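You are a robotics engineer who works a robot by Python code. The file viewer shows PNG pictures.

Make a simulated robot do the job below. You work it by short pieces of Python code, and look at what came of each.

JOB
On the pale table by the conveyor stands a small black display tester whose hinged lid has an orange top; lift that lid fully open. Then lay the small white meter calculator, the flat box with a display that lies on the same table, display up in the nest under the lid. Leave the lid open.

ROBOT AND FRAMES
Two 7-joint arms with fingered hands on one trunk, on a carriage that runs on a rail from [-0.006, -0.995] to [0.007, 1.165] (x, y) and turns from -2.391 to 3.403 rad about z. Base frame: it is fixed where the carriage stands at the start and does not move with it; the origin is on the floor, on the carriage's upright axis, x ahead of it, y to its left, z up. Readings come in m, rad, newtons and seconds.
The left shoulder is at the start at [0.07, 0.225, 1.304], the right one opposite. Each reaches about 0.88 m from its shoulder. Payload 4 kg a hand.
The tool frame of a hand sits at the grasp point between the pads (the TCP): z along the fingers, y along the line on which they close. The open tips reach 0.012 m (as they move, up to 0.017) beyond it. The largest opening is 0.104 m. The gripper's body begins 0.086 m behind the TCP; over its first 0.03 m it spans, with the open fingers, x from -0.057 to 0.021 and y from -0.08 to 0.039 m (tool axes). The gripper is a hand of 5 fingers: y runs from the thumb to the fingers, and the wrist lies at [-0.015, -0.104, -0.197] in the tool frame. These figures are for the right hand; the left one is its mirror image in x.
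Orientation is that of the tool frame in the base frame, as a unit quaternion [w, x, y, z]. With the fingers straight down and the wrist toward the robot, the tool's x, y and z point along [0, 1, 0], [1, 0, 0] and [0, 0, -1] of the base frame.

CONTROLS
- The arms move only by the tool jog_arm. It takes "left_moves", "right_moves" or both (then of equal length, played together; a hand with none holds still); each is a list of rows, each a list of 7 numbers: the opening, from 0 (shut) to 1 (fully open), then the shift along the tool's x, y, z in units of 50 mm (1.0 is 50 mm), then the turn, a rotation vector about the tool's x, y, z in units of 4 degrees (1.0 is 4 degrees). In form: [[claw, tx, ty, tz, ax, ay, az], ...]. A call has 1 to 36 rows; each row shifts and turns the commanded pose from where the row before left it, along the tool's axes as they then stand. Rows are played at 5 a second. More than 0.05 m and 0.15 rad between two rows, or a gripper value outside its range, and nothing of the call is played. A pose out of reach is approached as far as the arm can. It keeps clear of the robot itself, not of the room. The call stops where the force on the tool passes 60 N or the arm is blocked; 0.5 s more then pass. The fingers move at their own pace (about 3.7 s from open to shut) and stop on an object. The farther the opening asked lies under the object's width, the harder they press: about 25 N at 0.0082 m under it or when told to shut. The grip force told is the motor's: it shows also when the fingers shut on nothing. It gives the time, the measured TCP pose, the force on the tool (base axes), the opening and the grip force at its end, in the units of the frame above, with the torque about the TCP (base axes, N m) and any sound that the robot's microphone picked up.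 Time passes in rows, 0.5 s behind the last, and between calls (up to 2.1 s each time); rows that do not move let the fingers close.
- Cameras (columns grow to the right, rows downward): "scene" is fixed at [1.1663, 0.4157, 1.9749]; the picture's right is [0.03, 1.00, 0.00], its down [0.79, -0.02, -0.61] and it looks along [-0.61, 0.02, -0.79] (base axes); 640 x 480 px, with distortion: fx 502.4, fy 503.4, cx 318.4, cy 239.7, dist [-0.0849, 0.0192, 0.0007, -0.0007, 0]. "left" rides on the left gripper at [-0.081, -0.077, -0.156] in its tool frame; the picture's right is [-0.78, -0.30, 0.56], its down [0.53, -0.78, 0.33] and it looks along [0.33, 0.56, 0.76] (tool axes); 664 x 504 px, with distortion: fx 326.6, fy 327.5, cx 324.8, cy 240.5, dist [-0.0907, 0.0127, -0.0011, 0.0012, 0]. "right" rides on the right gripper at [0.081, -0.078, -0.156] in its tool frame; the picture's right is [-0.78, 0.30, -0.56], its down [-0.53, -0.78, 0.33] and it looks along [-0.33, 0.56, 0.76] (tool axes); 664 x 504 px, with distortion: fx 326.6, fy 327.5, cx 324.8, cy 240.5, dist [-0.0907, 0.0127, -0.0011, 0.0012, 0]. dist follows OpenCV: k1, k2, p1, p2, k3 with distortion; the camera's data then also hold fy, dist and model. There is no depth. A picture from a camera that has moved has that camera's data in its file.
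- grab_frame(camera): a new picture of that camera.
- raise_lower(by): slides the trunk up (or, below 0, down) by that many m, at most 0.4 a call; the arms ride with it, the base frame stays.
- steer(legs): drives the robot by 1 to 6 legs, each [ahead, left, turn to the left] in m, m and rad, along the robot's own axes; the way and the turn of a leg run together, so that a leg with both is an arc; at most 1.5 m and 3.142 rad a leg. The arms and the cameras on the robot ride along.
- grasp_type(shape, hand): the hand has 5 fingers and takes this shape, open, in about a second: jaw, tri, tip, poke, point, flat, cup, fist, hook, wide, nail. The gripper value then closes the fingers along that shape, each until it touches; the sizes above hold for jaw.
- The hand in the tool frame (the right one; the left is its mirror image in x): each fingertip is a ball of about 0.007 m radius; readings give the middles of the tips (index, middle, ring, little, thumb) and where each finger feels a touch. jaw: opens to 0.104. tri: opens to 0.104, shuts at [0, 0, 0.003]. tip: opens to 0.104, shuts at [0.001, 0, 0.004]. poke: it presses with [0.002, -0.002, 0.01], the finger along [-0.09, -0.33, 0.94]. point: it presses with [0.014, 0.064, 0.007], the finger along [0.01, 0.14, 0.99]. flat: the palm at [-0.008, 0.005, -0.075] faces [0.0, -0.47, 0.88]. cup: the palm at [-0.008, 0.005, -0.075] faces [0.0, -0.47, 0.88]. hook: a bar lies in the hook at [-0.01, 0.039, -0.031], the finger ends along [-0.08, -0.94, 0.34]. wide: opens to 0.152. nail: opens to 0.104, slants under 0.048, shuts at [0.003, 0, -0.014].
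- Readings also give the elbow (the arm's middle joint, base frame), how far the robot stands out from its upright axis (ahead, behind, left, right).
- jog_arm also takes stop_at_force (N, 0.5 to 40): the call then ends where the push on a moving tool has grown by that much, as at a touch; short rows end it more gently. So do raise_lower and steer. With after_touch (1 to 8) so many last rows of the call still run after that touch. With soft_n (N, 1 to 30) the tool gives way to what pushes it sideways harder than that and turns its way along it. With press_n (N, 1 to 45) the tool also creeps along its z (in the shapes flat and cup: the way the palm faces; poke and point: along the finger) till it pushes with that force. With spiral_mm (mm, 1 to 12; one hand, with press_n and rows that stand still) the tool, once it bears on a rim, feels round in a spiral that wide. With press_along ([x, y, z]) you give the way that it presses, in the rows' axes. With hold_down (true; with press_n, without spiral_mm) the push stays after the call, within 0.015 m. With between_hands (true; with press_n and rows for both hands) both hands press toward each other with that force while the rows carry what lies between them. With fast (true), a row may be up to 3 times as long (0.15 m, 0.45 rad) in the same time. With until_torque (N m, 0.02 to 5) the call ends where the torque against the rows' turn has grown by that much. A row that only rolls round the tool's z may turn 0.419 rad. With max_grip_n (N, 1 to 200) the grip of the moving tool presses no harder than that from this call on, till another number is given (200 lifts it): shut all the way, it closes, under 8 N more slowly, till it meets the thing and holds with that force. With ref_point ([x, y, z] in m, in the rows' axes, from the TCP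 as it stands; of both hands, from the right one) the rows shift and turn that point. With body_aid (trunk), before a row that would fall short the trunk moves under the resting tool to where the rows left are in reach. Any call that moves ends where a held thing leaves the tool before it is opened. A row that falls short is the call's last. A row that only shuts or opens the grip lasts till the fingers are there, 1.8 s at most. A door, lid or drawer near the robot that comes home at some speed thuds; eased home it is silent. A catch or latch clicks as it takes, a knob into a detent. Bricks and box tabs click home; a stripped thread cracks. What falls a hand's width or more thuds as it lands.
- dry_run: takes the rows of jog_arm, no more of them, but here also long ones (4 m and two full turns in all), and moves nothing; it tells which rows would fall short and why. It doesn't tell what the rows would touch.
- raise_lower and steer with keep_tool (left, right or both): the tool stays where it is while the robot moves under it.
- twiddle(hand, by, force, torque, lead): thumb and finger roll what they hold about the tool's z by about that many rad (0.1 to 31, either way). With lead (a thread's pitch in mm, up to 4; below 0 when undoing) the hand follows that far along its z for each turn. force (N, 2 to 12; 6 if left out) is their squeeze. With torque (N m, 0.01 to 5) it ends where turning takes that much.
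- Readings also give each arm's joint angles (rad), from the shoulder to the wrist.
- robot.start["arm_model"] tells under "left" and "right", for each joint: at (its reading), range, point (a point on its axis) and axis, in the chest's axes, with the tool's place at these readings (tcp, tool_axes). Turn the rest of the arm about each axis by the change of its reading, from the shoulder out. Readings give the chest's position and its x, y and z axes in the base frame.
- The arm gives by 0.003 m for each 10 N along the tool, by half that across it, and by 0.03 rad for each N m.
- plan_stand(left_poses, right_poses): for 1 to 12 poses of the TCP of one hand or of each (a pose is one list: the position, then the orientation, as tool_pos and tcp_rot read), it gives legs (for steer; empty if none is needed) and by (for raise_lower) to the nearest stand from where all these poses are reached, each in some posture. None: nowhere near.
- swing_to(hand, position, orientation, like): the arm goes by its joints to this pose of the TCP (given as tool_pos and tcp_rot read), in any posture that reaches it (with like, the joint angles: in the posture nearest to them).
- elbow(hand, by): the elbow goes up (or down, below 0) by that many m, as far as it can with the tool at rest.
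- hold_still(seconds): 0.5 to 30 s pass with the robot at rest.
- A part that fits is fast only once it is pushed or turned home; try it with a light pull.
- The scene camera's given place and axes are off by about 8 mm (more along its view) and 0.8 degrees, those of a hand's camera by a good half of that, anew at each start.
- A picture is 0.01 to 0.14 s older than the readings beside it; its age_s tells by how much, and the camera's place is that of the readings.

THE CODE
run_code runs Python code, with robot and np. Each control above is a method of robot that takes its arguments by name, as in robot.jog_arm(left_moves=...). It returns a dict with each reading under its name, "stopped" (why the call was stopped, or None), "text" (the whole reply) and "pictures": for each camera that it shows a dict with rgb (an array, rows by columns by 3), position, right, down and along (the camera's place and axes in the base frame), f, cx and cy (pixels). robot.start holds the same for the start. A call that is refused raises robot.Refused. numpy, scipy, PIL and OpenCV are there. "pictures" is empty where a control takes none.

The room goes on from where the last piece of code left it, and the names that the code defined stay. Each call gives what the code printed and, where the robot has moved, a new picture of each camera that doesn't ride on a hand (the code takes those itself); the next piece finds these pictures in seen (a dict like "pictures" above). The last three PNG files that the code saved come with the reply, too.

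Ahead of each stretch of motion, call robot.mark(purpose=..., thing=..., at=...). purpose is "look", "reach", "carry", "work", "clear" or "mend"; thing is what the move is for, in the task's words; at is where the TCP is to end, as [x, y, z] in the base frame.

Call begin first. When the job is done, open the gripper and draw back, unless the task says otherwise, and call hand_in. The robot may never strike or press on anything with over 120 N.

Request:
begin()

```text
The code runs in /workdir/runs/start0.
time: 0.0
left_tool_pos: [0.4356, 0.4825, 1.4051]
left_tcp_rot: [0.0, 0.707, 0.707, 0.0]
left_contact_force: [-0.1, -0.3, -0.1]
left_torque: [0.01, 0.0, 0.02]
left_gripper_width: 0.1036
left_gripper_force: 0.2
left_shape: jaw
left_fingertips: [[-0.0055, 0.0582, 0.0032], [0.0113, 0.0592, 0.0035], [0.0282, 0.0609, -0.0004], [0.0431, 0.0568, -0.0188], [0.0004, -0.0591, 0.0019]]
left_joint angles: [0.178, 1.92, 0.428, 1.63, 1.878, -1.491, 0.201]
left_elbow: [0.0657, 0.5416, 1.4294]
right_tool_pos: [0.4497, 0.0489, 1.4365]
right_tcp_rot: [0.0, 0.707, 0.707, 0.0]
right_contact_force: [0.0, 0.2, 0.0]
right_torque: [-0.03, -0.02, -0.01]
right_gripper_width: 0.1036
right_gripper_force: 0.0
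right_shape: jaw
right_fingertips: [[0.0062, 0.0577, 0.0038], [-0.0111, 0.059, 0.0033], [-0.0282, 0.059, 0.0005], [-0.0441, 0.0573, -0.0195], [0.0001, -0.0594, 0.0018]]
right_joint angles: [2.358, 0.197, -1.457, 1.545, -1.433, 1.714, -1.777]
right_elbow: [0.3063, -0.2726, 1.5435]
trunk travel left (down, up): [-0.799, 0.141]
robot x, y, heading: [0.002, 0.0005, 0.003]
stands out: [0.525, 0.228, 1.386, 1.215]
chest position: [0.0008, -0.0, 1.3043]
chest axes: [[1.0, 0.0, 0.0], [0.0, 1.0, 0.0], [0.0, 0.0, 1.0]]
at 0 s; pictures: scene
```

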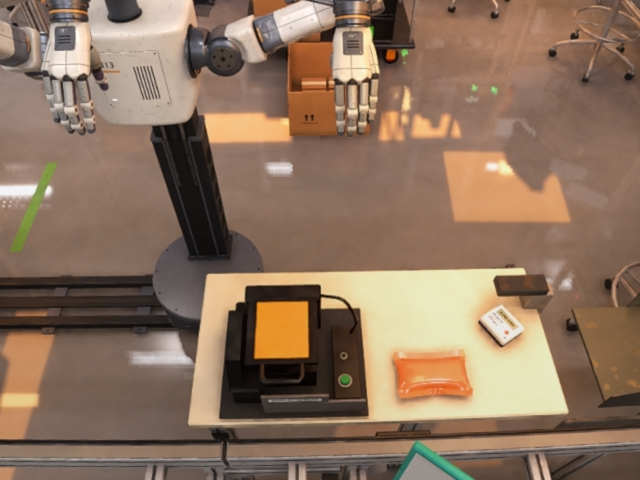

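```python
import numpy as np, cv2
from PIL import Image
print(robot.start.keys())
print(robot.start['arm_model'])
p=robot.start['pictures']['scene']
print({k:v for k,v in p.items() if k!='rgb'})
S0=p
def save(a,name,box=None,z=1):
    if box: a=a[box[1]:box[3],box[0]:box[2]]
    a=cv2.resize(a,None,fx=z,fy=z,interpolation=cv2.INTER_CUBIC)
    Image.fromarray(a).save(name)
save(p['rgb'],'a.png',(200,260,400,440),5)
L0=robot.grab_frame(camera='left')['pictures']['left']
R0=robot.grab_frame(camera='right')['pictures']['right']
print({k:v for k,v in L0.items() if k!='rgb'})
save(L0['rgb'],'l.png',None,1.5);save(R0['rgb'],'r.png',None,1.5)
```

```text
dict_keys(['stopped', 'text', 'time', 'left_tool_pos', 'left_tcp_rot', 'left_contact_force', 'left_torque', 'left_gripper_width', 'left_gripper_force', 'left_shape', 'left_fingertips', 'left_joint angles', 'left_elbow', 'right_tool_pos', 'right_tcp_rot', 'right_contact_force', 'right_torque', 'right_gripper_width', 'right_gripper_force', 'right_shape', 'right_fingertips', 'right_joint angles', 'right_elbow', 'trunk travel left (down, up)', 'robot x, y, heading', 'stands out', 'chest position', 'chest axes', 'pictures', 'arm_model'])
{'left': {'at': [0.17855, 1.91969, 0.42778, 1.63066, 1.87728, -1.49069, 0.20054], 'range': [[-1.15192, 2.96706], [-0.40143, 2.56563], [-2.56563, 2.56563], [0.03491, 2.51327], [-2.86234, 2.86234], [-2.00713, 2.00713], [-3.00197, 3.00197]], 'point': [[0.07, 0.155, 0.0], [0.07, 0.225, 0.0], [0.0638, 0.3209, 0.0343], [0.0658, 0.5417, 0.1253], [0.1504, 0.54, 0.1863], [0.3307, 0.497, 0.3004], [0.3638, 0.497, 0.2565]], 'axis': [[0.0, -1.0, 0.0], [0.9841, 0.0, 0.1776], [0.0607, -0.9398, -0.3364], [0.5601, 0.311, -0.7678], [-0.8283, 0.1978, -0.5241], [-0.1583, -0.9801, -0.1197], [-0.6019, -0.0003, 0.7986]],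 'slides': [False, False, False, False, False, False, False], 'tcp': [0.4352, 0.482, 0.1032], 'tool_axes': [[-0.0007, 1.0, -0.0002], [1.0, 0.0007, 0.0001], [0.0001, -0.0002, -1.0]]}, 'right': {'at': [2.35881, 0.19687, -1.45787, 1.54427, -1.43379, 1.71409, -1.77657], 'range': [[-1.15192, 2.96706], [-0.40143, 2.56563], [-2.56563, 2.56563], [0.03491, 2.51327], [-2.86234, 2.86234], [-2.00713, 2.00713], [-3.00197, 3.00197]], 'point': [[0.07, -0.155, 0.0], [0.07, -0.225, 0.0], [0.1405, -0.245, 0.0709], [0.3063, -0.272, 0.2407], [0.3278, -0.1773, 0.2787], [0.3442, 0.0336, 0.33], [0.3773, 0.0336, 0.286]], 'axis': [[0.0, -1.0, 0.0], [0.709, 0.0, -0.7053], [0.6916, -0.1957, 0.6952], [-0.72, -0.1106, 0.6851], [0.0755, 0.9689, 0.2357], [-0.7818, 0.2043, -0.5891], [0.6018, 0.0, -0.7986]], 'slides': [False, False, False, False, False, False, False], 'tcp': [0.4487, 0.0486, 0.1327], 'tool_axes': [[0.0, 1.0, 0.0], [1.0, 0.0, 0.0], [0.0, 0.0, -1.0]]}}
{'position': array([1.1663, 0.4157, 1.9749]), 'right': array([0.0306, 0.9995, 0.    ]), 'down': array([ 0.7936, -0.0243, -0.6079]), 'along': array([-0.6077,  0.0186, -0.794 ]), 'f': 502.4, 'cx': 318.4, 'cy': 239.7, 'fy': 503.4, 'dist': array([-0.0849,  0.0192,  0.0007, -0.0007,  0.    ]), 'model': 'radial', 'age_s': 0.108}
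{'position': array([0.3567, 0.4009, 1.562 ]), 'right': array([-0.2964, -0.7756, -0.5572]), 'down': array([-0.7773,  0.5349, -0.3312]), 'along': array([ 0.555 ,  0.335 , -0.7615]), 'f': 326.6, 'cx': 324.8, 'cy': 240.5, 'fy': 327.5, 'dist': array([-0.0907,  0.0127, -0.0011,  0.0012,  0.    ]), 'model': 'radial', 'age_s': 0.027}
at 0 s; pictures: a.png, l.png, r.png
```

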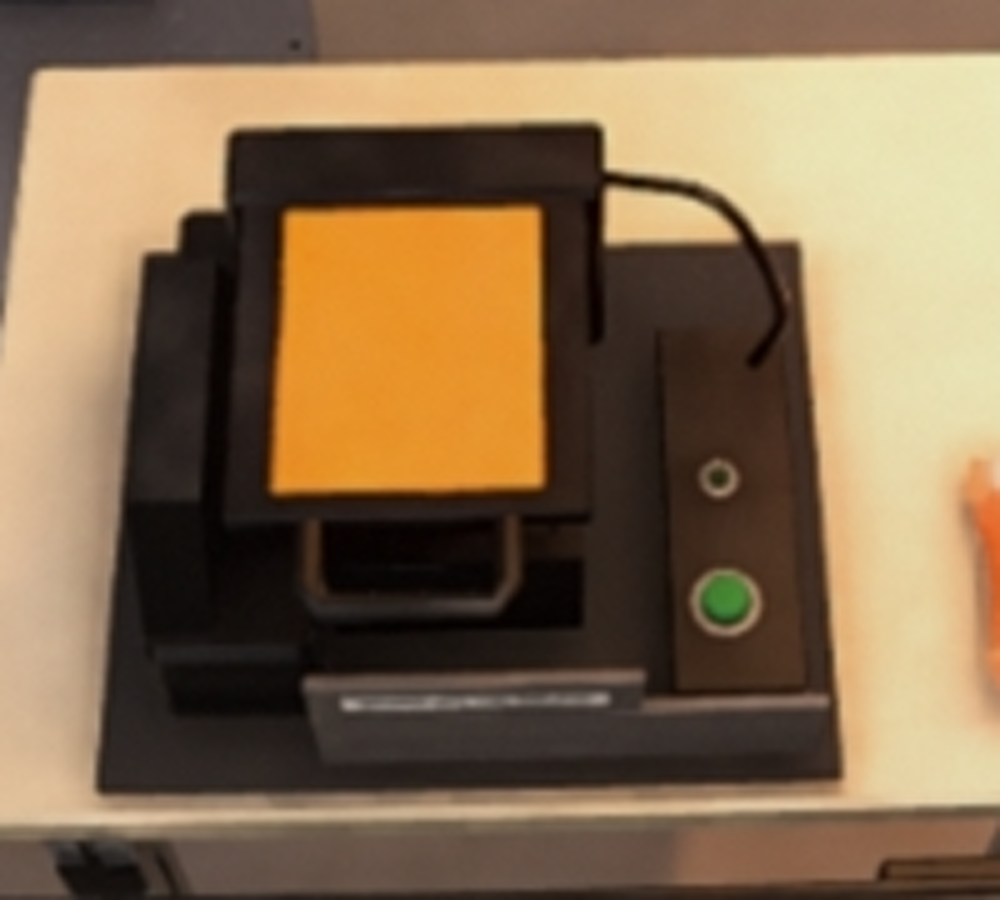

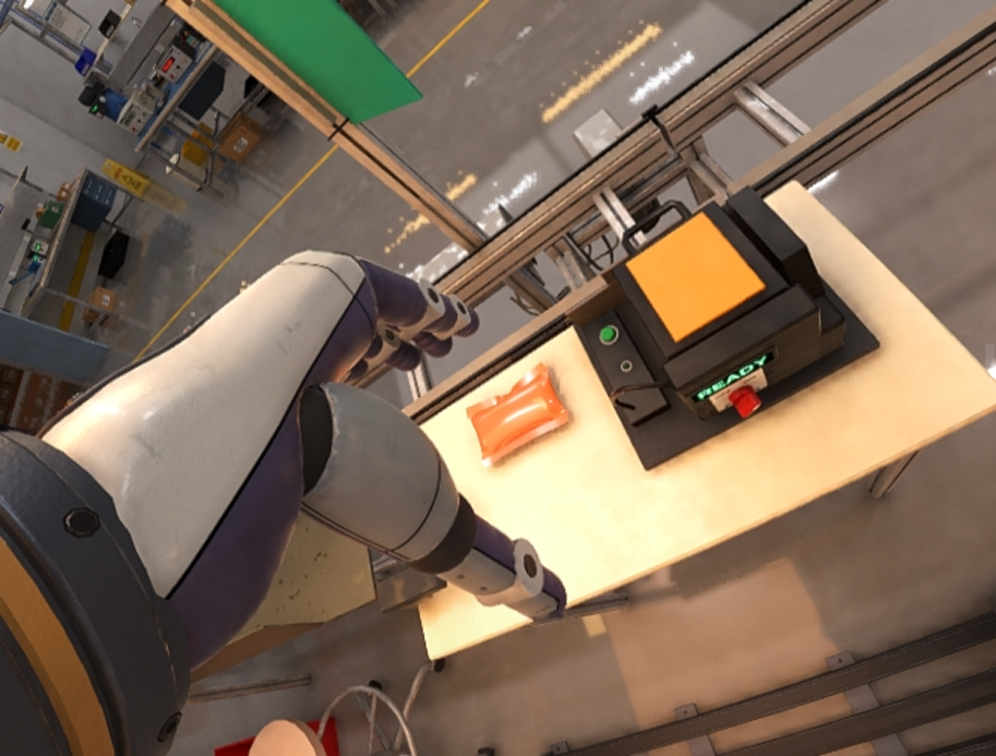

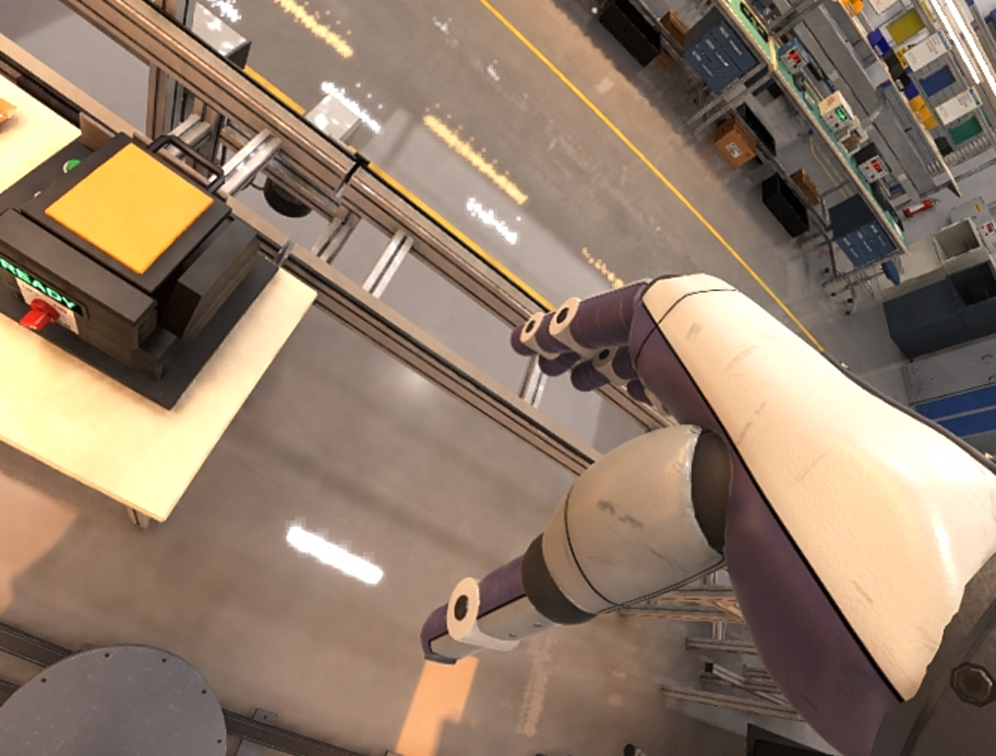

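```python
def gam(a,g=0.6): return (255*(a/255.)**g).astype(np.uint8)
save(gam(L0['rgb']),'l.png',(370,110,600,320),4.5)
save(gam(R0['rgb']),'r.png',(0,70,220,290),4.5)
save(gam(S0['rgb']),'a.png',(200,260,400,440),5)
```

```text
at 0 s; pictures: l.png, r.png, a.png
```

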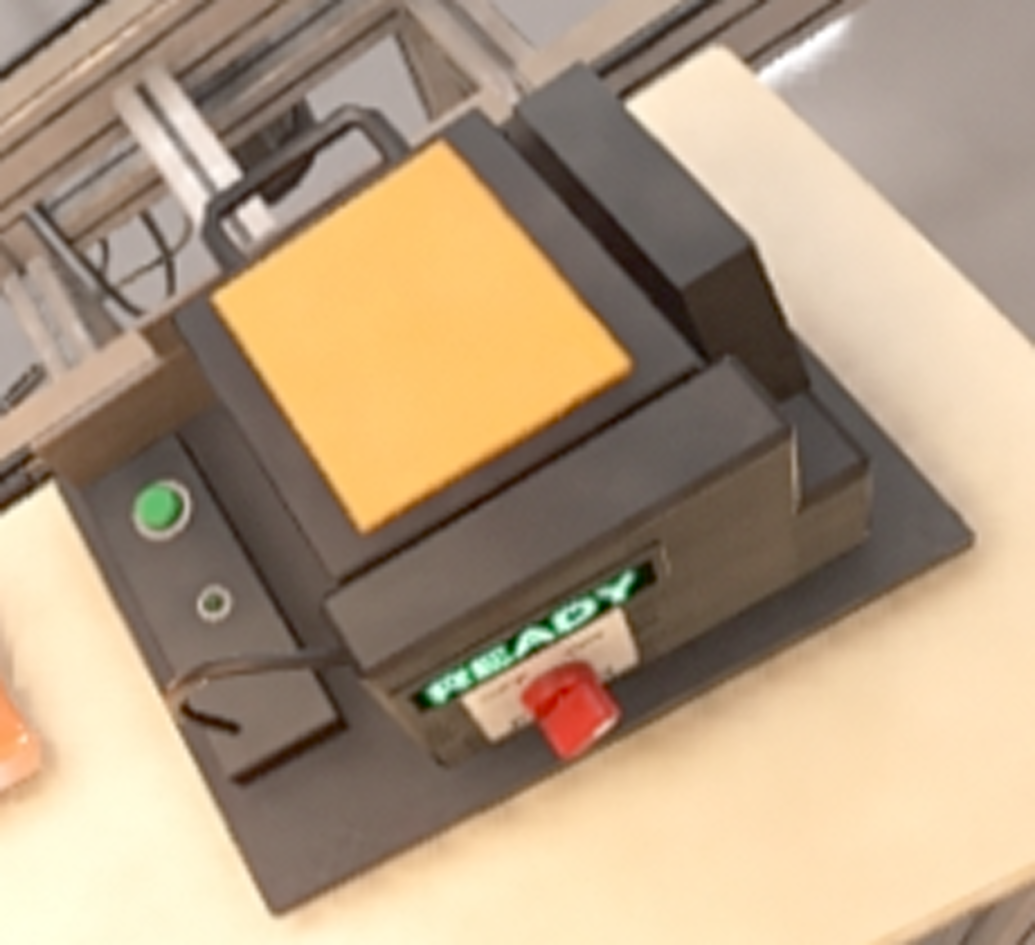

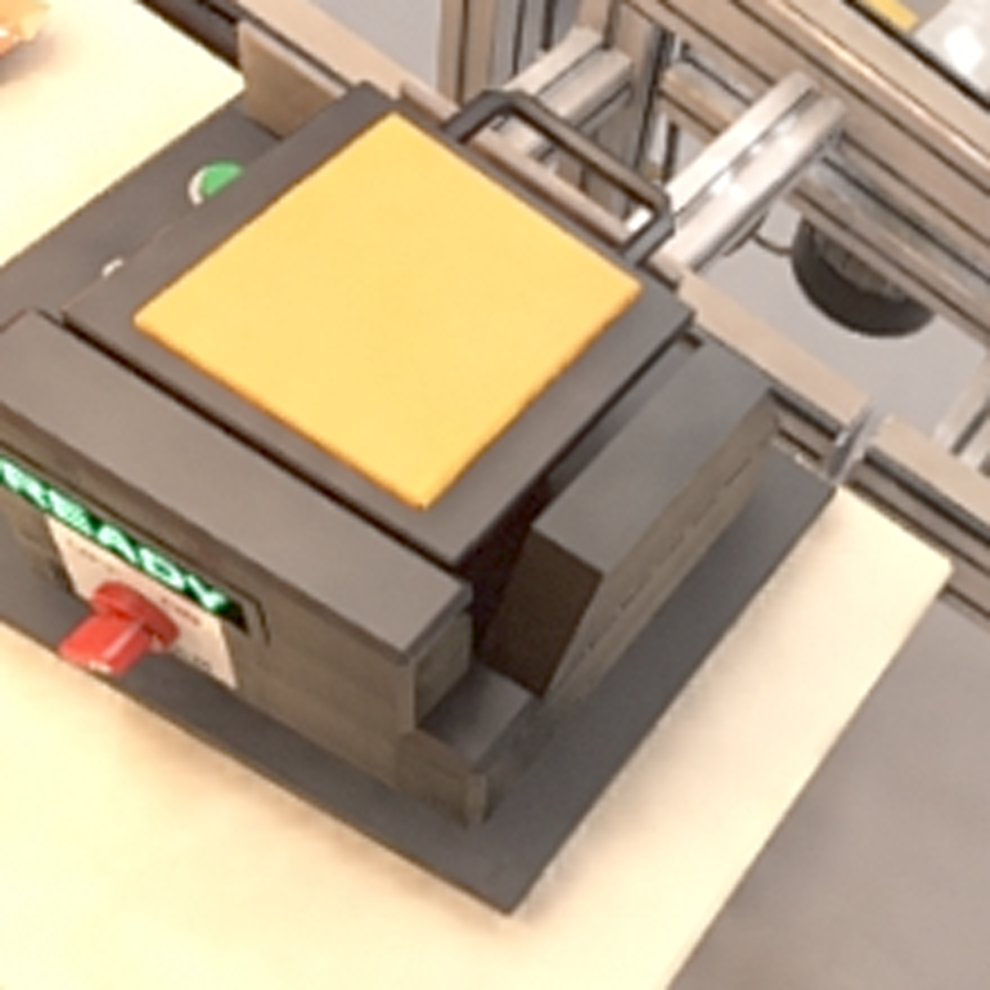

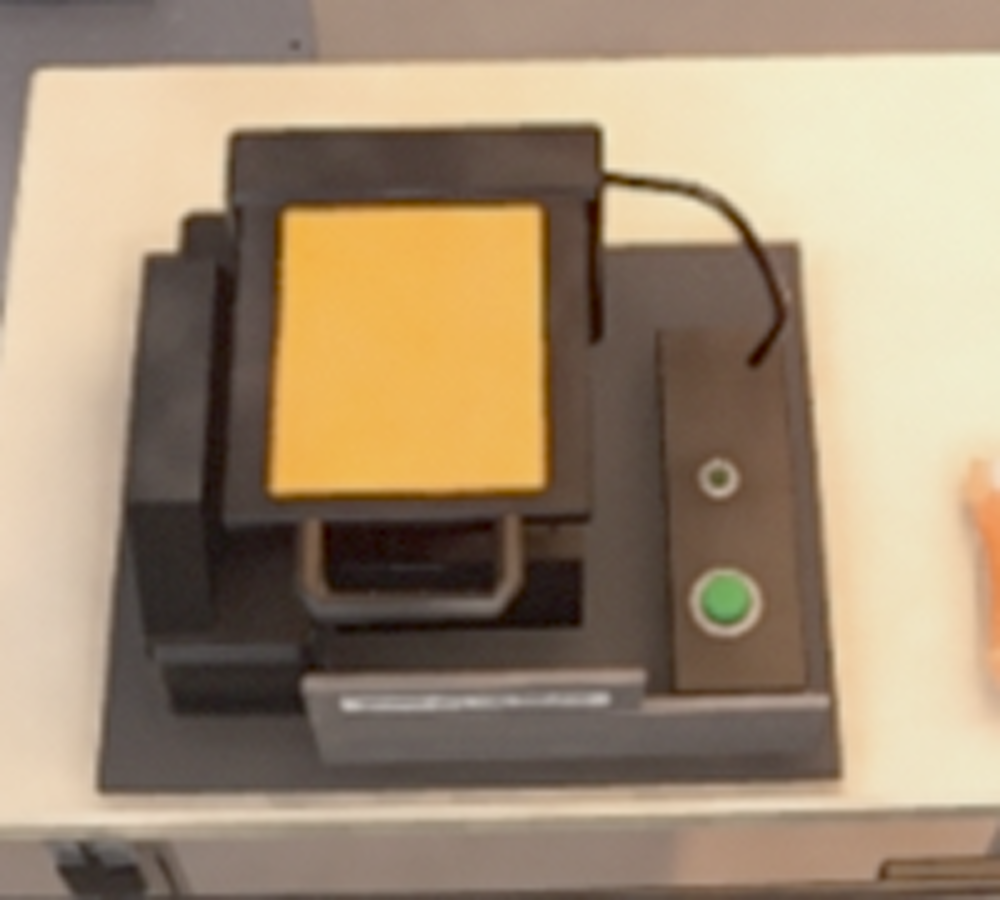

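```python
def K(p): return np.array([[p['f'],0,p['cx']],[0,p['fy'],p['cy']],[0,0,1.]])
def RC(p): return np.array([p['right'],p['down'],p['along']]).T
def ray(p,uv):
    n=cv2.undistortPoints(np.array([[uv]],float),K(p),np.array(p['dist'],float))[0,0]
    d=RC(p)@np.array([n[0],n[1],1.]); return np.array(p['position']),d/np.linalg.norm(d)
def proj(p,X):
    X=np.atleast_2d(np.array(X,float)); c=(X-p['position'])@RC(p)
    return cv2.projectPoints(c,np.zeros(3),np.zeros(3),K(p),np.array(p['dist'],float))[0][:,0]
def tri(obs):
    A=np.zeros((3,3));b=np.zeros(3)
    for p,uv in obs:
        o,d=ray(p,uv);M=np.eye(3)-np.outer(d,d);A+=M;b+=M@o
    X=np.linalg.solve(A,b)
    return X,[np.round(proj(p,X)[0]-uv,1) for p,uv in obs]
def onz(p,uv,z):
    o,d=ray(p,uv);return o+d*(z-o[2])/d[2]
def c(box,z): return lambda u,v:(box[0]+(u+.5)/z-.5,box[1]+(v+.5)/z-.5)
l=c((370,110),4.5);r=c((0,70),4.5);s=c((200,260),5)
np.set_printoptions(precision=4,suppress=True,linewidth=150)
pts={
'or_farL':[(L0,l(212,297)),(R0,r(393,112)),(S0,s(547,487))],
'or_farR':[(L0,l(443,140)),(R0,r(642,286)),(S0,s(271,494))],
'or_nearR':[(L0,l(632,366)),(R0,r(424,506)),(S0,s(284,209))],
'or_nearL':[(L0,l(363,532)),(R0,r(135,320)),(S0,s(541,206))],
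'lid_farL':[(L0,l(172,316)),(R0,r(362,82)),(S0,s(590,516))],
'lid_farR':[(L0,l(476,108)),(R0,r(695,315)),(S0,s(224,523))],
'lid_nearR':[(L0,l(702,364)),(R0,r(455,562))],
'lid_nearL':[(L0,l(337,583)),(R0,r(63,310))],
'blk_nearR':[(L0,l(792,425)),(R0,r(405,655)),(S0,s(232,131))],
'blk_nearL':[(L0,l(366,671)),(S0,s(600,125))],
'blk_farR':[(L0,l(728,356)),(R0,r(470,588))],
'blk_farL':[(L0,l(326,598)),(R0,r(30,310))],
'base_nearR':[(L0,l(973,538)),(R0,r(508,910))],
'base_nearL':[(L0,l(275,912)),(S0,s(800,242))],
'base_farR':[(R0,r(836,485)),(S0,s(98,790))],
'green':[(L0,l(158,505)),(R0,r(222,180)),(S0,s(726,597))],
'hand_L':[(L0,l(213,210)),(R0,r(500,98)),(S0,s(505,598))],
'hand_R':[(L0,l(358,112)),(R0,r(665,208)),(S0,s(318,601))],
'tab_farR':[(L0,l(722,43)),(R0,r(952,565)),(S0,(188.5,423))],
'tab_nearR':[(R0,(163/1.5,520/1.5)),(S0,s(35,70))],
'side_topfarR':[(L0,l(586,63)),(R0,r(775,392)),(S0,s(130,501))],
'side_topnearR':[(L0,l(752,243)),(R0,r(602,572))],
'side_topnearL':[(L0,l(682,290)),(R0,r(533,525))],
'wall_L':[(L0,l(30,445)),(R0,r(240,22)),(S0,s(827,698))],
'wall_M':[(L0,l(138,328)),(R0,r(405,85)),(S0,s(642,675))],
'red':[(L0,l(590,730)),(R0,r(90,660))],
}
for k,v in pts.items():
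    X,e=tri(v);print(k,X,e)
save(S0['rgb'],'a.png',(460,260,570,360),9)
```

```text
or_farL [0.7424 0.4085 1.0375] [array([-1.5,  0.6]), array([0.8, 0.9]), array([-0.7, -0.4])]
or_farR [0.7418 0.2984 1.0362] [array([-1.1,  0.4]), array([0.5, 0.5]), array([-0.4, -0.3])]
or_nearR [0.6112 0.2993 1.0374] [array([-0.2,  0.2]), array([0.5, 0. ]), array([ 0.1, -0.2])]
or_nearL [0.6124 0.4093 1.0371] [array([-0.9,  0.5]), array([0.9, 0.4]), array([-0.2, -0.3])]
lid_farL [0.7514 0.4269 1.0303] [array([-1.5,  0.6]), array([1.9, 1.2]), array([ 0. , -0.8])]
lid_farR [0.7506 0.2789 1.0283] [array([-0.7,  0.6]), array([0.3, 0.1]), array([-0.5, -0.2])]
lid_nearR [0.5999 0.2803 1.0338] [array([-0.3, -0.2]), array([-0.1,  0.3])]
lid_nearL [0.5987 0.4255 1.0414] [array([-0.2, -0.3]), array([-0.1,  0.3])]
blk_nearR [0.5646 0.2724 1.0284] [array([-1. ,  1.1]), array([ 1.2, -0.1]), array([-0.3, -0.4])]
blk_nearL [0.5677 0.4353 1.0289] [array([-0.8,  0.5]), array([-0.6,  0. ])]
blk_farR [0.597  0.2716 1.0313] [array([0.3, 0.4]), array([ 0.3, -0.5])]
blk_farL [0.5932 0.4314 1.0435] [array([0.3, 0.5]), array([ 0.4, -0.5])]
base_nearR [0.5395 0.2123 0.8856] [array([0.4, 0.5]), array([ 0.3, -0.5])]
base_nearL [0.5467 0.5355 0.8822] [array([-0.7,  0.4]), array([-0.7,  0.1])]
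base_farR [0.8099 0.2107 0.882 ] [array([0.1, 0. ]), array([ 0.1, -0.1])]
green [0.742  0.4876 0.9196] [array([-1.5,  0.7]), array([2.8, 1.4]), array([ 0.4, -1.1])]
hand_L [0.7848 0.3899 1.0302] [array([-2.2,  1.8]), array([1.9, 0.6]), array([-1.3, -0.7])]
hand_R [0.7847 0.3164 1.0296] [array([-1.8,  0.7]), array([0.1, 0.6]), array([-1.3, -0.3])]
tab_farR [0.8156 0.1389 0.8691] [array([-1.6,  0.8]), array([0.2, 0.3]), array([-1. , -0.4])]
tab_nearR [0.4193 0.1421 0.8634] [array([0.7, 0. ]), array([ 0.4, -0.2])]
side_topfarR [0.7401 0.2375 1.0269] [array([-1.4,  0.4]), array([-1.1,  0.1]), array([-1.8,  0. ])]
side_topnearR [0.6289 0.2405 1.0322] [array([0.2, 0.3]), array([ 0.2, -0.3])]
side_topnearL [0.6281 0.2689 1.0343] [array([-0.2, -0.2]), array([-0.1,  0.2])]
wall_L [0.7988 0.5248 0.9449] [array([-1.2,  0.5]), array([1.8, 1.2]), array([ 0.1, -0.7])]
wall_M [0.7984 0.4455 0.9758] [array([-1.5,  0.2]), array([0.6, 1.1]), array([-0.6, -0.3])]
red [0.5308 0.3777 0.9441] [array([0.8, 1. ]), array([ 0.8, -1.2])]
at 0 s; pictures: a.png
```

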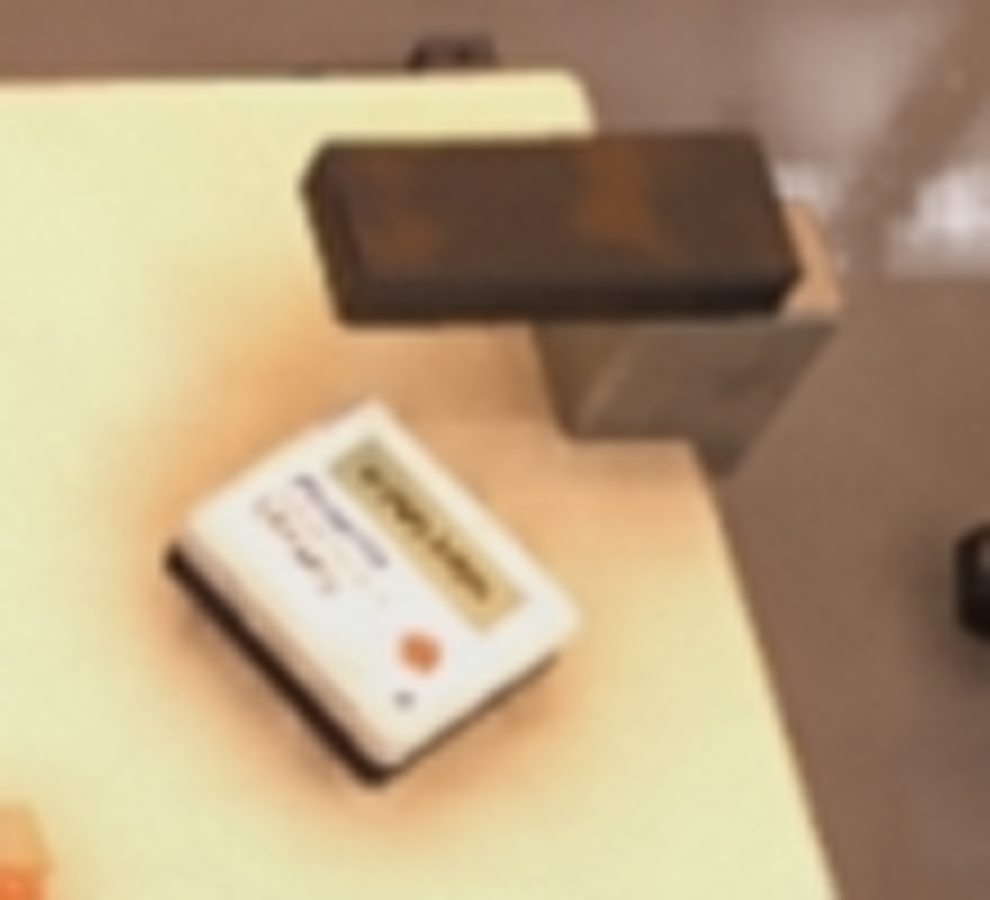

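```python
from scipy.spatial.transform import Rotation as Rot, Slerp
from scipy.optimize import least_squares
def avg(cam,n=8):
    fr=[robot.grab_frame(camera=cam)['pictures'][cam] for _ in range(n)]
    p=dict(fr[-1]);p['rgb']=np.mean([f['rgb'].astype(float) for f in fr],0).round().astype(np.uint8);return p
S0a=avg('scene')
s2=c((460,260),9)
for z in (0.89,0.90):
    C=np.array([onz(S0,s2(*q),z) for q in [(375,396),(583,620),(390,750),(186,520)]]);print(C,np.linalg.norm(C-np.roll(C,1,0),axis=1))
print([onz(S0,s2(*q),0.87) for q in [(163,565),(373,790),(556,662)]])
print('post base',[onz(S0,s2(*q),0.87) for q in [(570,437),(695,437),(572,70)]])
def Rq(q): return Rot.from_quat([q[1],q[2],q[3],q[0]]).as_matrix()
def qR(R):
    q=Rot.from_matrix(R).as_quat();return [q[3],q[0],q[1],q[2]]
st=robot.start
def overlay(p,X,box,z,name,g=0.7,lines=None):
    a=gam(p['rgb'],g)[box[1]:box[3],box[0]:box[2]]
    a=cv2.resize(a,None,fx=z,fy=z,interpolation=cv2.INTER_CUBIC).copy()
    f=lambda uv:(int(round((uv[0]-box[0]+.5)*z-.5)),int(round((uv[1]-box[1]+.5)*z-.5)))
    if X is not None and len(X):
        for uv in proj(p,X): cv2.circle(a,f(uv),3,(0,255,0),-1)
    for Ls in (lines or []):
        u=proj(p,Ls)
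        for i in range(len(u)-1): cv2.line(a,f(u[i]),f(u[i+1]),(0,255,255),1)
    Image.fromarray(a).save(name)
def tips(st,h): return np.array(st[h+'_tool_pos'])+np.array(st[h+'_fingertips'])@Rq(st[h+'_tcp_rot']).T
overlay(S0a,np.vstack([tips(st,'left'),tips(st,'right')]),(20,40,400,160),3.5,'a.png')
overlay(L0,tips(st,'left'),(180,140,420,440),3,'l.png')
overlay(R0,tips(st,'right'),(240,160,480,460),3,'r.png')
```

```text
[[0.5511 0.8935 0.89  ]
 [0.6223 0.9338 0.89  ]
 [0.658  0.8711 0.89  ]
 [0.5876 0.8313 0.89  ]] [0.0721 0.0819 0.0722 0.0809]
[[0.5567 0.8891 0.9   ]
 [0.6274 0.929  0.9   ]
 [0.6627 0.8669 0.9   ]
 [0.5929 0.8274 0.9   ]] [0.0715 0.0811 0.0715 0.0801]
[array([0.5906, 0.8294, 0.87  ]), array([0.6601, 0.8719, 0.87  ]), array([0.6246, 0.9323, 0.87  ])]
post base [array([0.5552, 0.9553, 0.87  ]), array([0.5566, 0.9917, 0.87  ]), array([0.4309, 0.9906, 0.87  ])]
at 0 s; pictures: a.png, l.png, r.png
```

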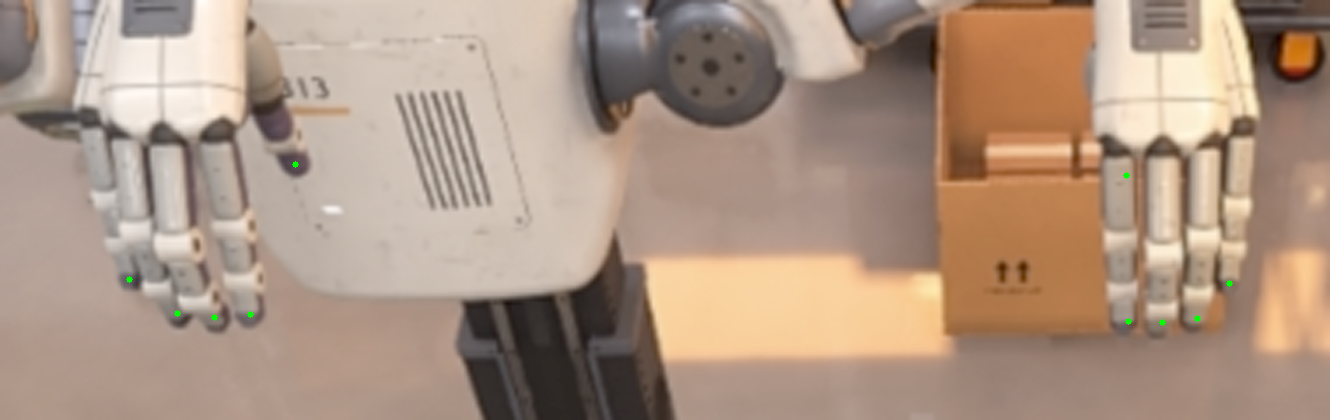

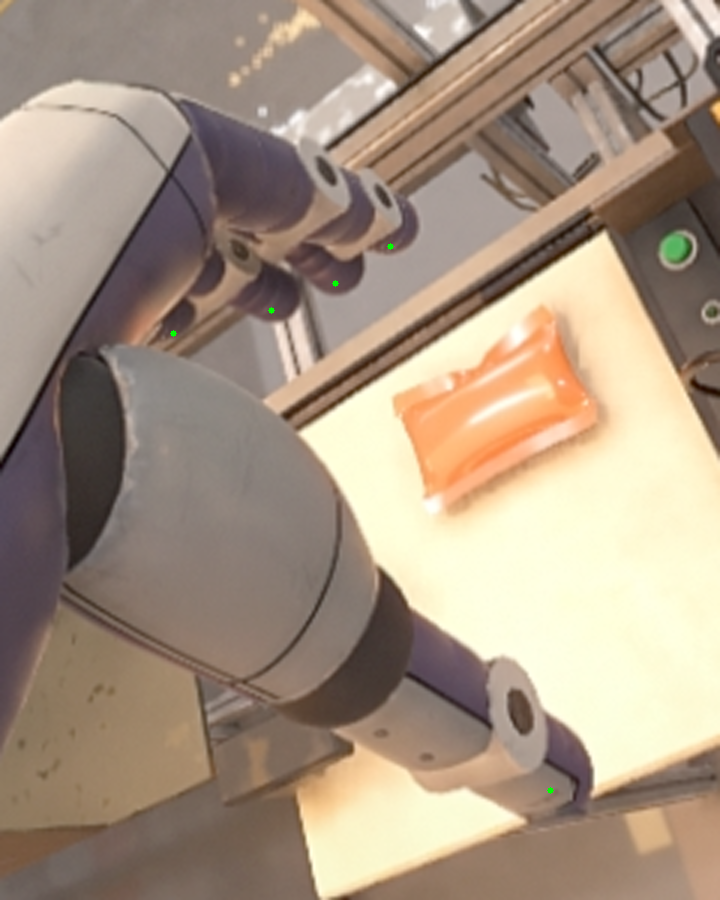

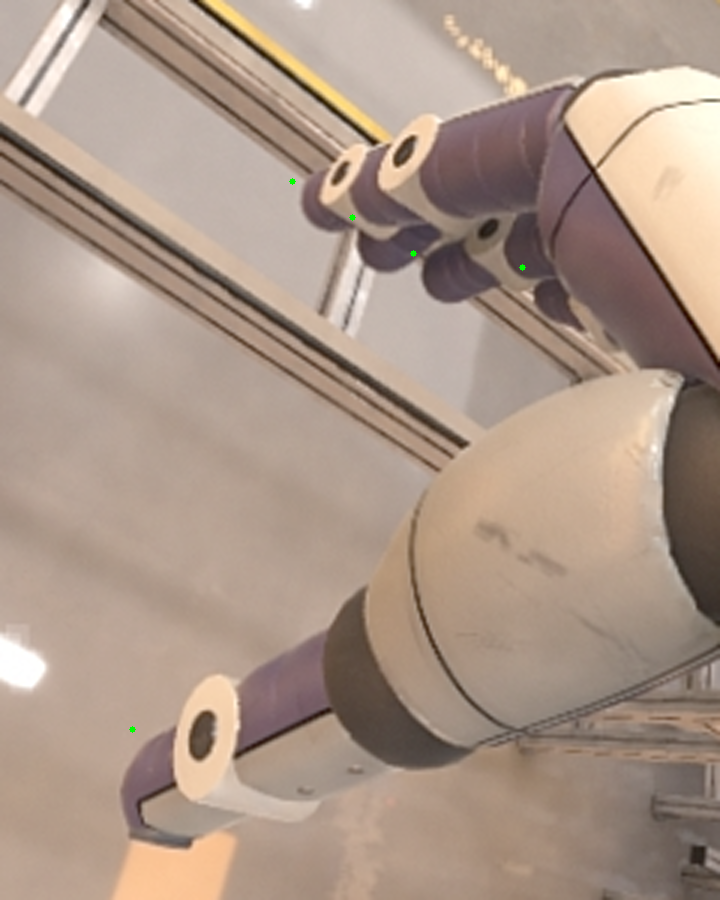

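```python
S0['cam']='scene';S0a['cam']='scene';L0['cam']='left';R0['cam']='right'
CAL={k:np.zeros(6) for k in ('scene','left','right')}
def cor(p,cal=None):
    d=(cal or CAL)[p['cam']];R=RC(p);U,_,Vt=np.linalg.svd(R);R=U@Vt
    q=dict(p);q['position']=np.array(p['position'])+R@d[:3];R2=R@Rot.from_rotvec(d[3:]).as_matrix()
    q['right'],q['down'],q['along']=R2.T;return q
TN=np.array([[0.006,0.059,0.003],[-0.011,0.059,0.004],[-0.028,0.06,0],[-0.043,0.057,-0.019],[0,-0.0595,0.002]])
def tipsN(st,h): return np.array(st[h+'_tool_pos'])+(TN*([-1,1,1] if h=='left' else 1))@Rq(st[h+'_tcp_rot']).T
tl=tipsN(st,'left');tr=tipsN(st,'right')
cl=c((180,140),3);cr=c((240,160),3);cs=c((20,40),3.5)
known=[(L0,cl(388,223),tl[0],1.5),(L0,cl(336,264),tl[1],1.5),(L0,cl(272,293),tl[2],1.5),(L0,cl(553,775),tl[4],3),
(R0,cr(330,202),tr[0],1.5),(R0,cr(387,243),tr[1],1.5),(R0,cr(451,275),tr[2],1.5),(R0,cr(162,795),tr[4],3),
(S0,cs(295,163),tr[4],1),(S0,cs(251,315),tr[0],1),(S0,cs(216,319),tr[1],1),(S0,cs(179,316),tr[2],1),(S0,cs(1124,322),tl[0],1),(S0,cs(1158,324),tl[1],1),(S0,cs(1193,320),tl[2],1)]
def BA(pts,known,samez=[],extra=None):
    names=list(pts);X0=np.array([tri([(cor(p),uv) for p,uv in pts[n]])[0] for n in names])
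    cams=['scene','left','right']
    def res(x):
        cal={k:x[6*i:6*i+6] for i,k in enumerate(cams)};X=x[18:].reshape(-1,3);out=[];cache={}
        def cc(p):
            if id(p) not in cache: cache[id(p)]=cor(p,cal)
            return cache[id(p)]
        for n,Xi in zip(names,X):
            for p,uv in pts[n]: out+=list((proj(cc(p),Xi)[0]-uv)/p.get('sig',0.6))
        for p,uv,Xi,sg in known: out+=list((proj(cc(p),Xi)[0]-uv)/sg)
        out+=list(cal['scene']/[.005,.005,.008,.008,.008,.008])
        for k in cams[1:]: out+=list(cal[k]/[.004,.004,.005,.005,.005,.005])
        D=dict(zip(names,X))
        for g in samez:
            z=np.array([D[n][2] for n in g]);out+=list((z-z.mean())/0.001)
        if extra: out+=list(extra(D))
        return np.array(out)
    o=least_squares(res,np.r_[np.concatenate([CAL[k] for k in cams]),X0.ravel()],loss='soft_l1',f_scale=1.5,x_scale=0.005)
    for i,k in enumerate(cams): CAL[k]=o.x[6*i:6*i+6].copy()
    print('cost',o.cost,len(o.fun),CAL)
    return dict(zip(names,o.x[18:].reshape(-1,3)))
pts['tab_nearL']=[(L0,cl(318,897)),(S0,s2(574,69))]
for k in ['red','blk_farL','lid_nearL']: pts.pop(k)
samez=[['or_farL','or_farR','or_nearL','or_nearR'],['base_nearR','base_nearL','base_farR'],['tab_farR','tab_nearR','tab_nearL'],['hand_L','hand_R']]
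D=BA(pts,known,samez)
for k,v in D.items(): print(k,v,[np.round(proj(cor(p),v)[0]-uv,1) for p,uv in pts[k]])
print([np.round(proj(cor(p),X)[0]-uv,1) for p,uv,X,_ in known])
```

```text
cost 29.481008064047753 184 {'scene': array([ 0.0002, -0.0009, -0.0044, -0.0016,  0.0012, -0.0008]), 'left': array([ 0.001 ,  0.003 ,  0.001 , -0.0044, -0.0043, -0.007 ]), 'right': array([-0.008 , -0.0065,  0.0075, -0.004 ,  0.0042, -0.0081])}
or_farL [0.7429 0.4108 1.032 ] [array([-0. , -0.1]), array([-0.2, -0.1]), array([-0.3,  0.1])]
or_farR [0.7425 0.3008 1.032 ] [array([ 0.2, -0.2]), array([ 0.1, -0.1]), array([ 0.4, -0.1])]
or_nearR [0.6124 0.3013 1.0325] [array([ 0.5, -0.4]), array([-0.4,  0.2]), array([0.7, 0.8])]
or_nearL [0.6129 0.4109 1.0321] [array([ 0.2, -0.5]), array([-0.8,  0. ]), array([-0.2,  0.4])]
lid_farL [0.7518 0.4295 1.0244] [array([-0. ,  0.1]), array([0.6, 0.1]), array([ 0.5, -0.3])]
lid_farR [0.7514 0.2812 1.0238] [array([0.7, 0. ]), array([ 0.1, -0.4]), array([0.4, 0.1])]
lid_nearR [0.6033 0.2825 1.0248] [array([-0.4, -0.5]), array([-0.3,  0.6])]
blk_nearR [0.5653 0.2739 1.0259] [array([-0.2, -0. ]), array([0.1, 0.2]), array([ 0. , -0.2])]
blk_nearL [0.5667 0.4379 1.0249] [array([-0.1,  0.1]), array([-0.3,  0. ])]
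blk_farR [0.6003 0.2738 1.0227] [array([0.1, 0.2]), array([ 0.1, -0.2])]
base_nearR [0.5428 0.2137 0.8765] [array([0.2, 0.1]), array([-0. , -0.2])]
base_nearL [0.5453 0.5388 0.8765] [array([-0.3,  0.2]), array([-0.5,  0.1])]
base_farR [0.811  0.2115 0.8767] [array([0.3, 0.2]), array([ 0.4, -0. ])]
green [0.7426 0.4907 0.9123] [array([-0.3,  0.2]), array([1. , 0.3]), array([ 0.7, -0.5])]
hand_L [0.7852 0.3927 1.024 ] [array([-0.6,  1.6]), array([ 0.9, -0.3]), array([-0.5, -0.3])]
hand_R [0.7856 0.3187 1.0244] [array([-0.2,  0.2]), array([-0.2,  0. ]), array([-0.5,  0.1])]
tab_farR [0.8176 0.1411 0.8648] [array([-0.2,  0.2]), array([ 0.3, -0.1]), array([-0.1, -0.2])]
tab_nearR [0.4226 0.1434 0.8649] [array([0.2, 0. ]), array([ 0.3, -0.1])]
side_topfarR [0.7409 0.2397 1.023 ] [array([ 0. , -0.2]), array([-1.2, -0.1]), array([-0.9,  0.3])]
side_topnearR [0.6322 0.2429 1.0243] [array([0.1, 0.1]), array([ 0.1, -0.1])]
side_topnearL [0.6317 0.2712 1.0255] [array([-0.3, -0.3]), array([-0.2,  0.4])]
wall_L [0.7996 0.5282 0.9366] [array([0.3, 0. ]), array([ 0.2, -0.1]), array([ 0.3, -0.1])]
wall_M [0.7993 0.4483 0.9689] [array([ 0.1, -0.3]), array([-0.4, -0. ]), array([-0.1,  0.2])]
tab_nearL [0.4295 0.9971 0.865 ] [array([-0.1,  0.2]), array([-0.1,  0.2])]
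[array([0.7, 0.2]), array([0.4, 0.6]), array([0.2, 0.8]), array([-1.5, -0.8]), array([ 0.3, -0.7]), array([-1. ,  0.1]), array([-0.2, -0.2]), array([ 2.2, -2.6]), array([0.1, 0.4]), array([-0.4, -0. ]), array([-0.1, -0.4]), array([-0.4, -0.6]), array([0.1, 0.3]), array([ 0.1, -0. ]), array([ 0.1, -0.4])]
at 0 s; pictures: none, as the robot has not moved
```

```python
L0a=avg('left');L0a['cam']='left';R0a=avg('right');R0a['cam']='right'
hz=1.021
H=np.array([[0.752,0.316,hz],[0.779,0.316,hz],[0.787,0.324,hz],[0.787,0.387,hz],[0.779,0.395,hz],[0.752,0.395,hz]])
overlay(cor(S0a),None,(235,335,335,415),10,'a.png',0.5,[H])
overlay(cor(L0a),None,(400,120,490,195),10,'l.png',0.6,[H])
overlay(cor(R0a),None,(75,75,165,150),10,'r.png',0.6,[H])
```

```text
at 0 s; pictures: a.png, l.png, r.png
```

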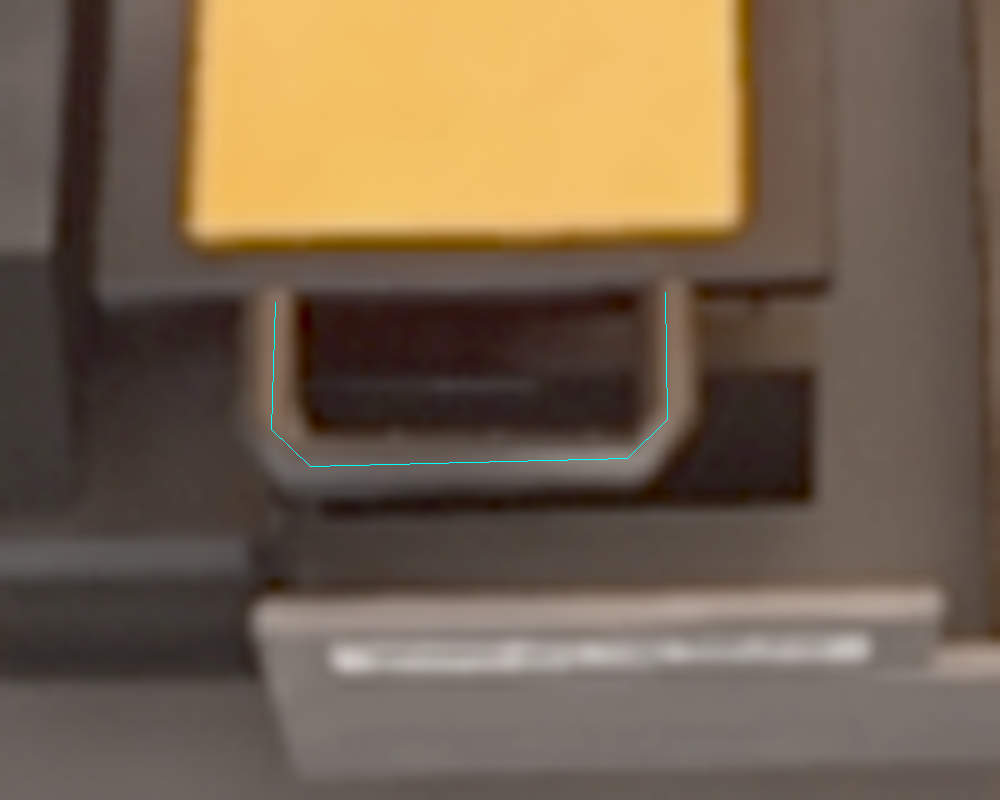

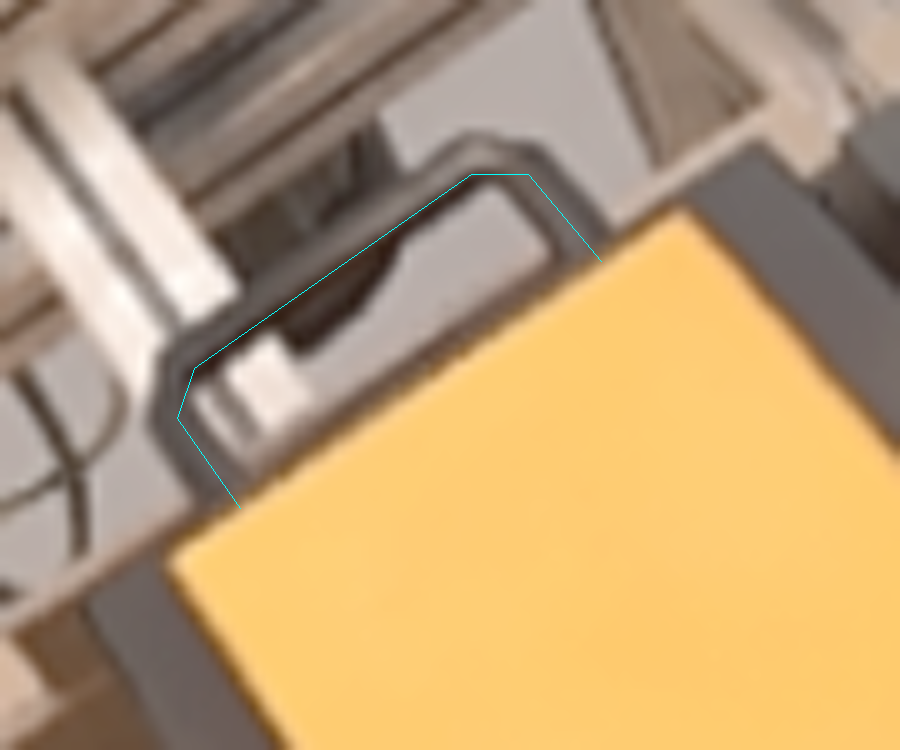

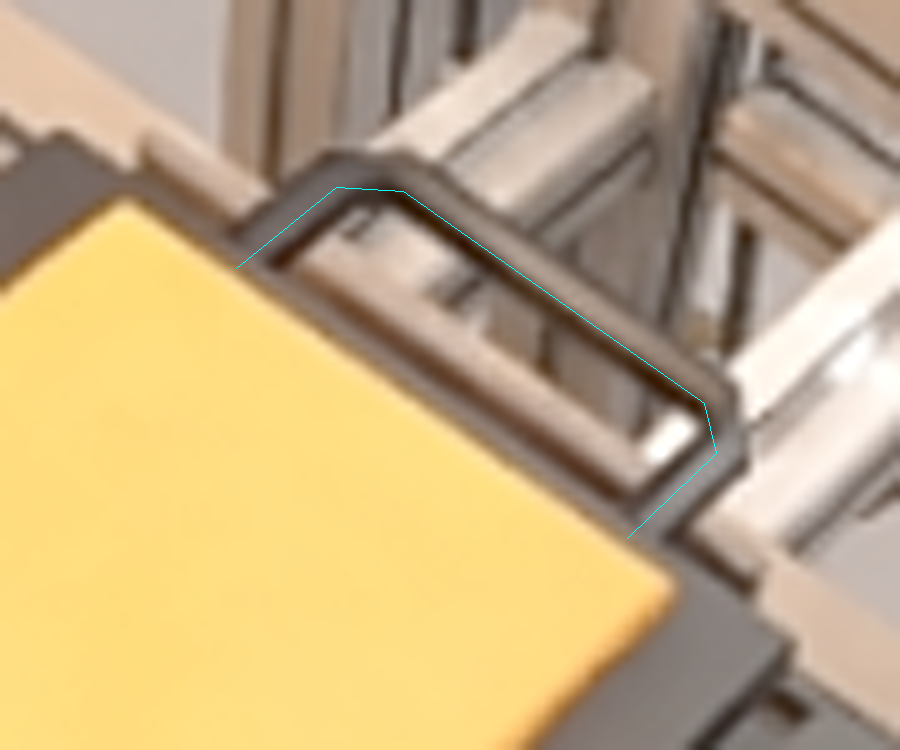

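```python
from scipy.interpolate import CubicSpline, PchipInterpolator
RD=np.array([[0,1,0],[1,0,0],[0,0,-1.]]).T
def rz(d): return Rot.from_euler('z',d,degrees=True).as_matrix()
def ry(d): return Rot.from_euler('y',d,degrees=True).as_matrix()
def rx(d): return Rot.from_euler('x',d,degrees=True).as_matrix()
def pose(st,h): return np.array(st[h+'_tool_pos'],float),Rq(st[h+'_tcp_rot'])
def torows(P0,R0_,poses,claw):
    rows=[];P,R=P0,R0_
    cl_=np.broadcast_to(claw,(len(poses),))
    for (Pn,Rn),g in zip(poses,cl_):
        d=R.T@(Pn-P)/0.05;w=np.degrees(Rot.from_matrix(R.T@Rn).as_rotvec())/4
        rows.append([float(g),*map(float,d),*map(float,w)]);P,R=Pn,Rn
    return rows
def ease(n): 
    t=np.arange(1,n+1)/n;return 0.5-0.5*np.cos(np.pi*t)
def bez(ctrl,t):
    a=np.array(ctrl,float)
    while len(a)>1: a=a[:-1]*(1-t)+a[1:]*t
    return a[0]
def curve(ctrl,Ra,Rb,n,r0=0.,r1=1.):
    T=np.linspace(0,1,300);Q=np.array([bez(ctrl,t) for t in T]);sl=np.r_[0,np.cumsum(np.linalg.norm(np.diff(Q,axis=0),axis=1))];sl/=sl[-1]
    w=Rot.from_matrix(Ra.T@Rb).as_rotvec();out=[]
    for e in ease(n):
        f=np.clip((e-r0)/(r1-r0),0,1)
        out.append((bez(ctrl,np.interp(e,sl,T)),Ra@Rot.from_rotvec(w*f).as_matrix()))
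    return out
def show(o,h='left'):
    print({k:o.get(k) for k in ['stopped','time',h+'_tool_pos',h+'_tcp_rot',h+'_contact_force',h+'_torque',h+'_gripper_width',h+'_gripper_force',h+'_joint angles',h+'_elbow','chest position']})
P,R=pose(st,'left')
pre=np.array([0.786,0.350,1.075])
path=curve([P,[0.74,0.36,1.28],pre],R,RD,19)
rows=torows(P,R,path,0.024/0.104)
print(np.max(np.linalg.norm(np.array(rows)[:,1:4],axis=1)))
print(robot.dry_run(left_moves=rows)['text'])
hinge=np.array([0.602,0.35,1.024]);bar=np.array([0.7875,0.35,1.0235])
test=[(pre,RD),(bar-[0,0,0.004],RD)]+[(hinge+ry(-a)@(bar-hinge),ry(-a*0.3)@RD) for a in range(10,121,10)]
o=robot.dry_run(left_moves=torows(P,R,test,0.2));print(o)
```

```text
0.8584662612955133
left hand would fall short: row 15, 16, 17, 18 (row 15: joint 1, 2 at its end (1 is at the shoulder); short by 0.02 m and 0.0 rad; another posture of the arm reaches the last pose; with body_aid the robot looks for a place from which the rows are in reach)
left fingertips at the last pose, as now bent (base frame): [[0.844, 0.344, 1.074], [0.845, 0.361, 1.073], [0.846, 0.378, 1.077], [0.843, 0.393, 1.096], [0.727, 0.349, 1.075]]
{'stopped': None, 'text': 'left hand would fall short: row 1, 2, 3, 4 (row 1: joint 1, 2 at its end (1 is at the shoulder); short by 0.049 m and 0.0 rad; another posture of the arm reaches the last pose; with body_aid the robot looks for a place from which the rows are in reach)\nleft fingertips at the last pose, as now bent (base frame): [[0.558, 0.344, 1.218], [0.56, 0.361, 1.218], [0.558, 0.378, 1.222], [0.545, 0.393, 1.235], [0.463, 0.349, 1.15]]', 'left hand would fall short': 'row 1, 2, 3, 4 (row 1: joint 1, 2 at its end (1 is at the shoulder); short by 0.049 m and 0.0 rad; another posture of the arm reaches the last pose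; with body_aid the robot looks for a place from which the rows are in reach)', 'left fingertips at the last pose, as now bent (base frame)': [[0.558, 0.344, 1.218], [0.56, 0.361, 1.218], [0.558, 0.378, 1.222], [0.545, 0.393, 1.235], [0.463, 0.349, 1.15]], 'pictures': {}}
at 0 s; pictures: scene
```

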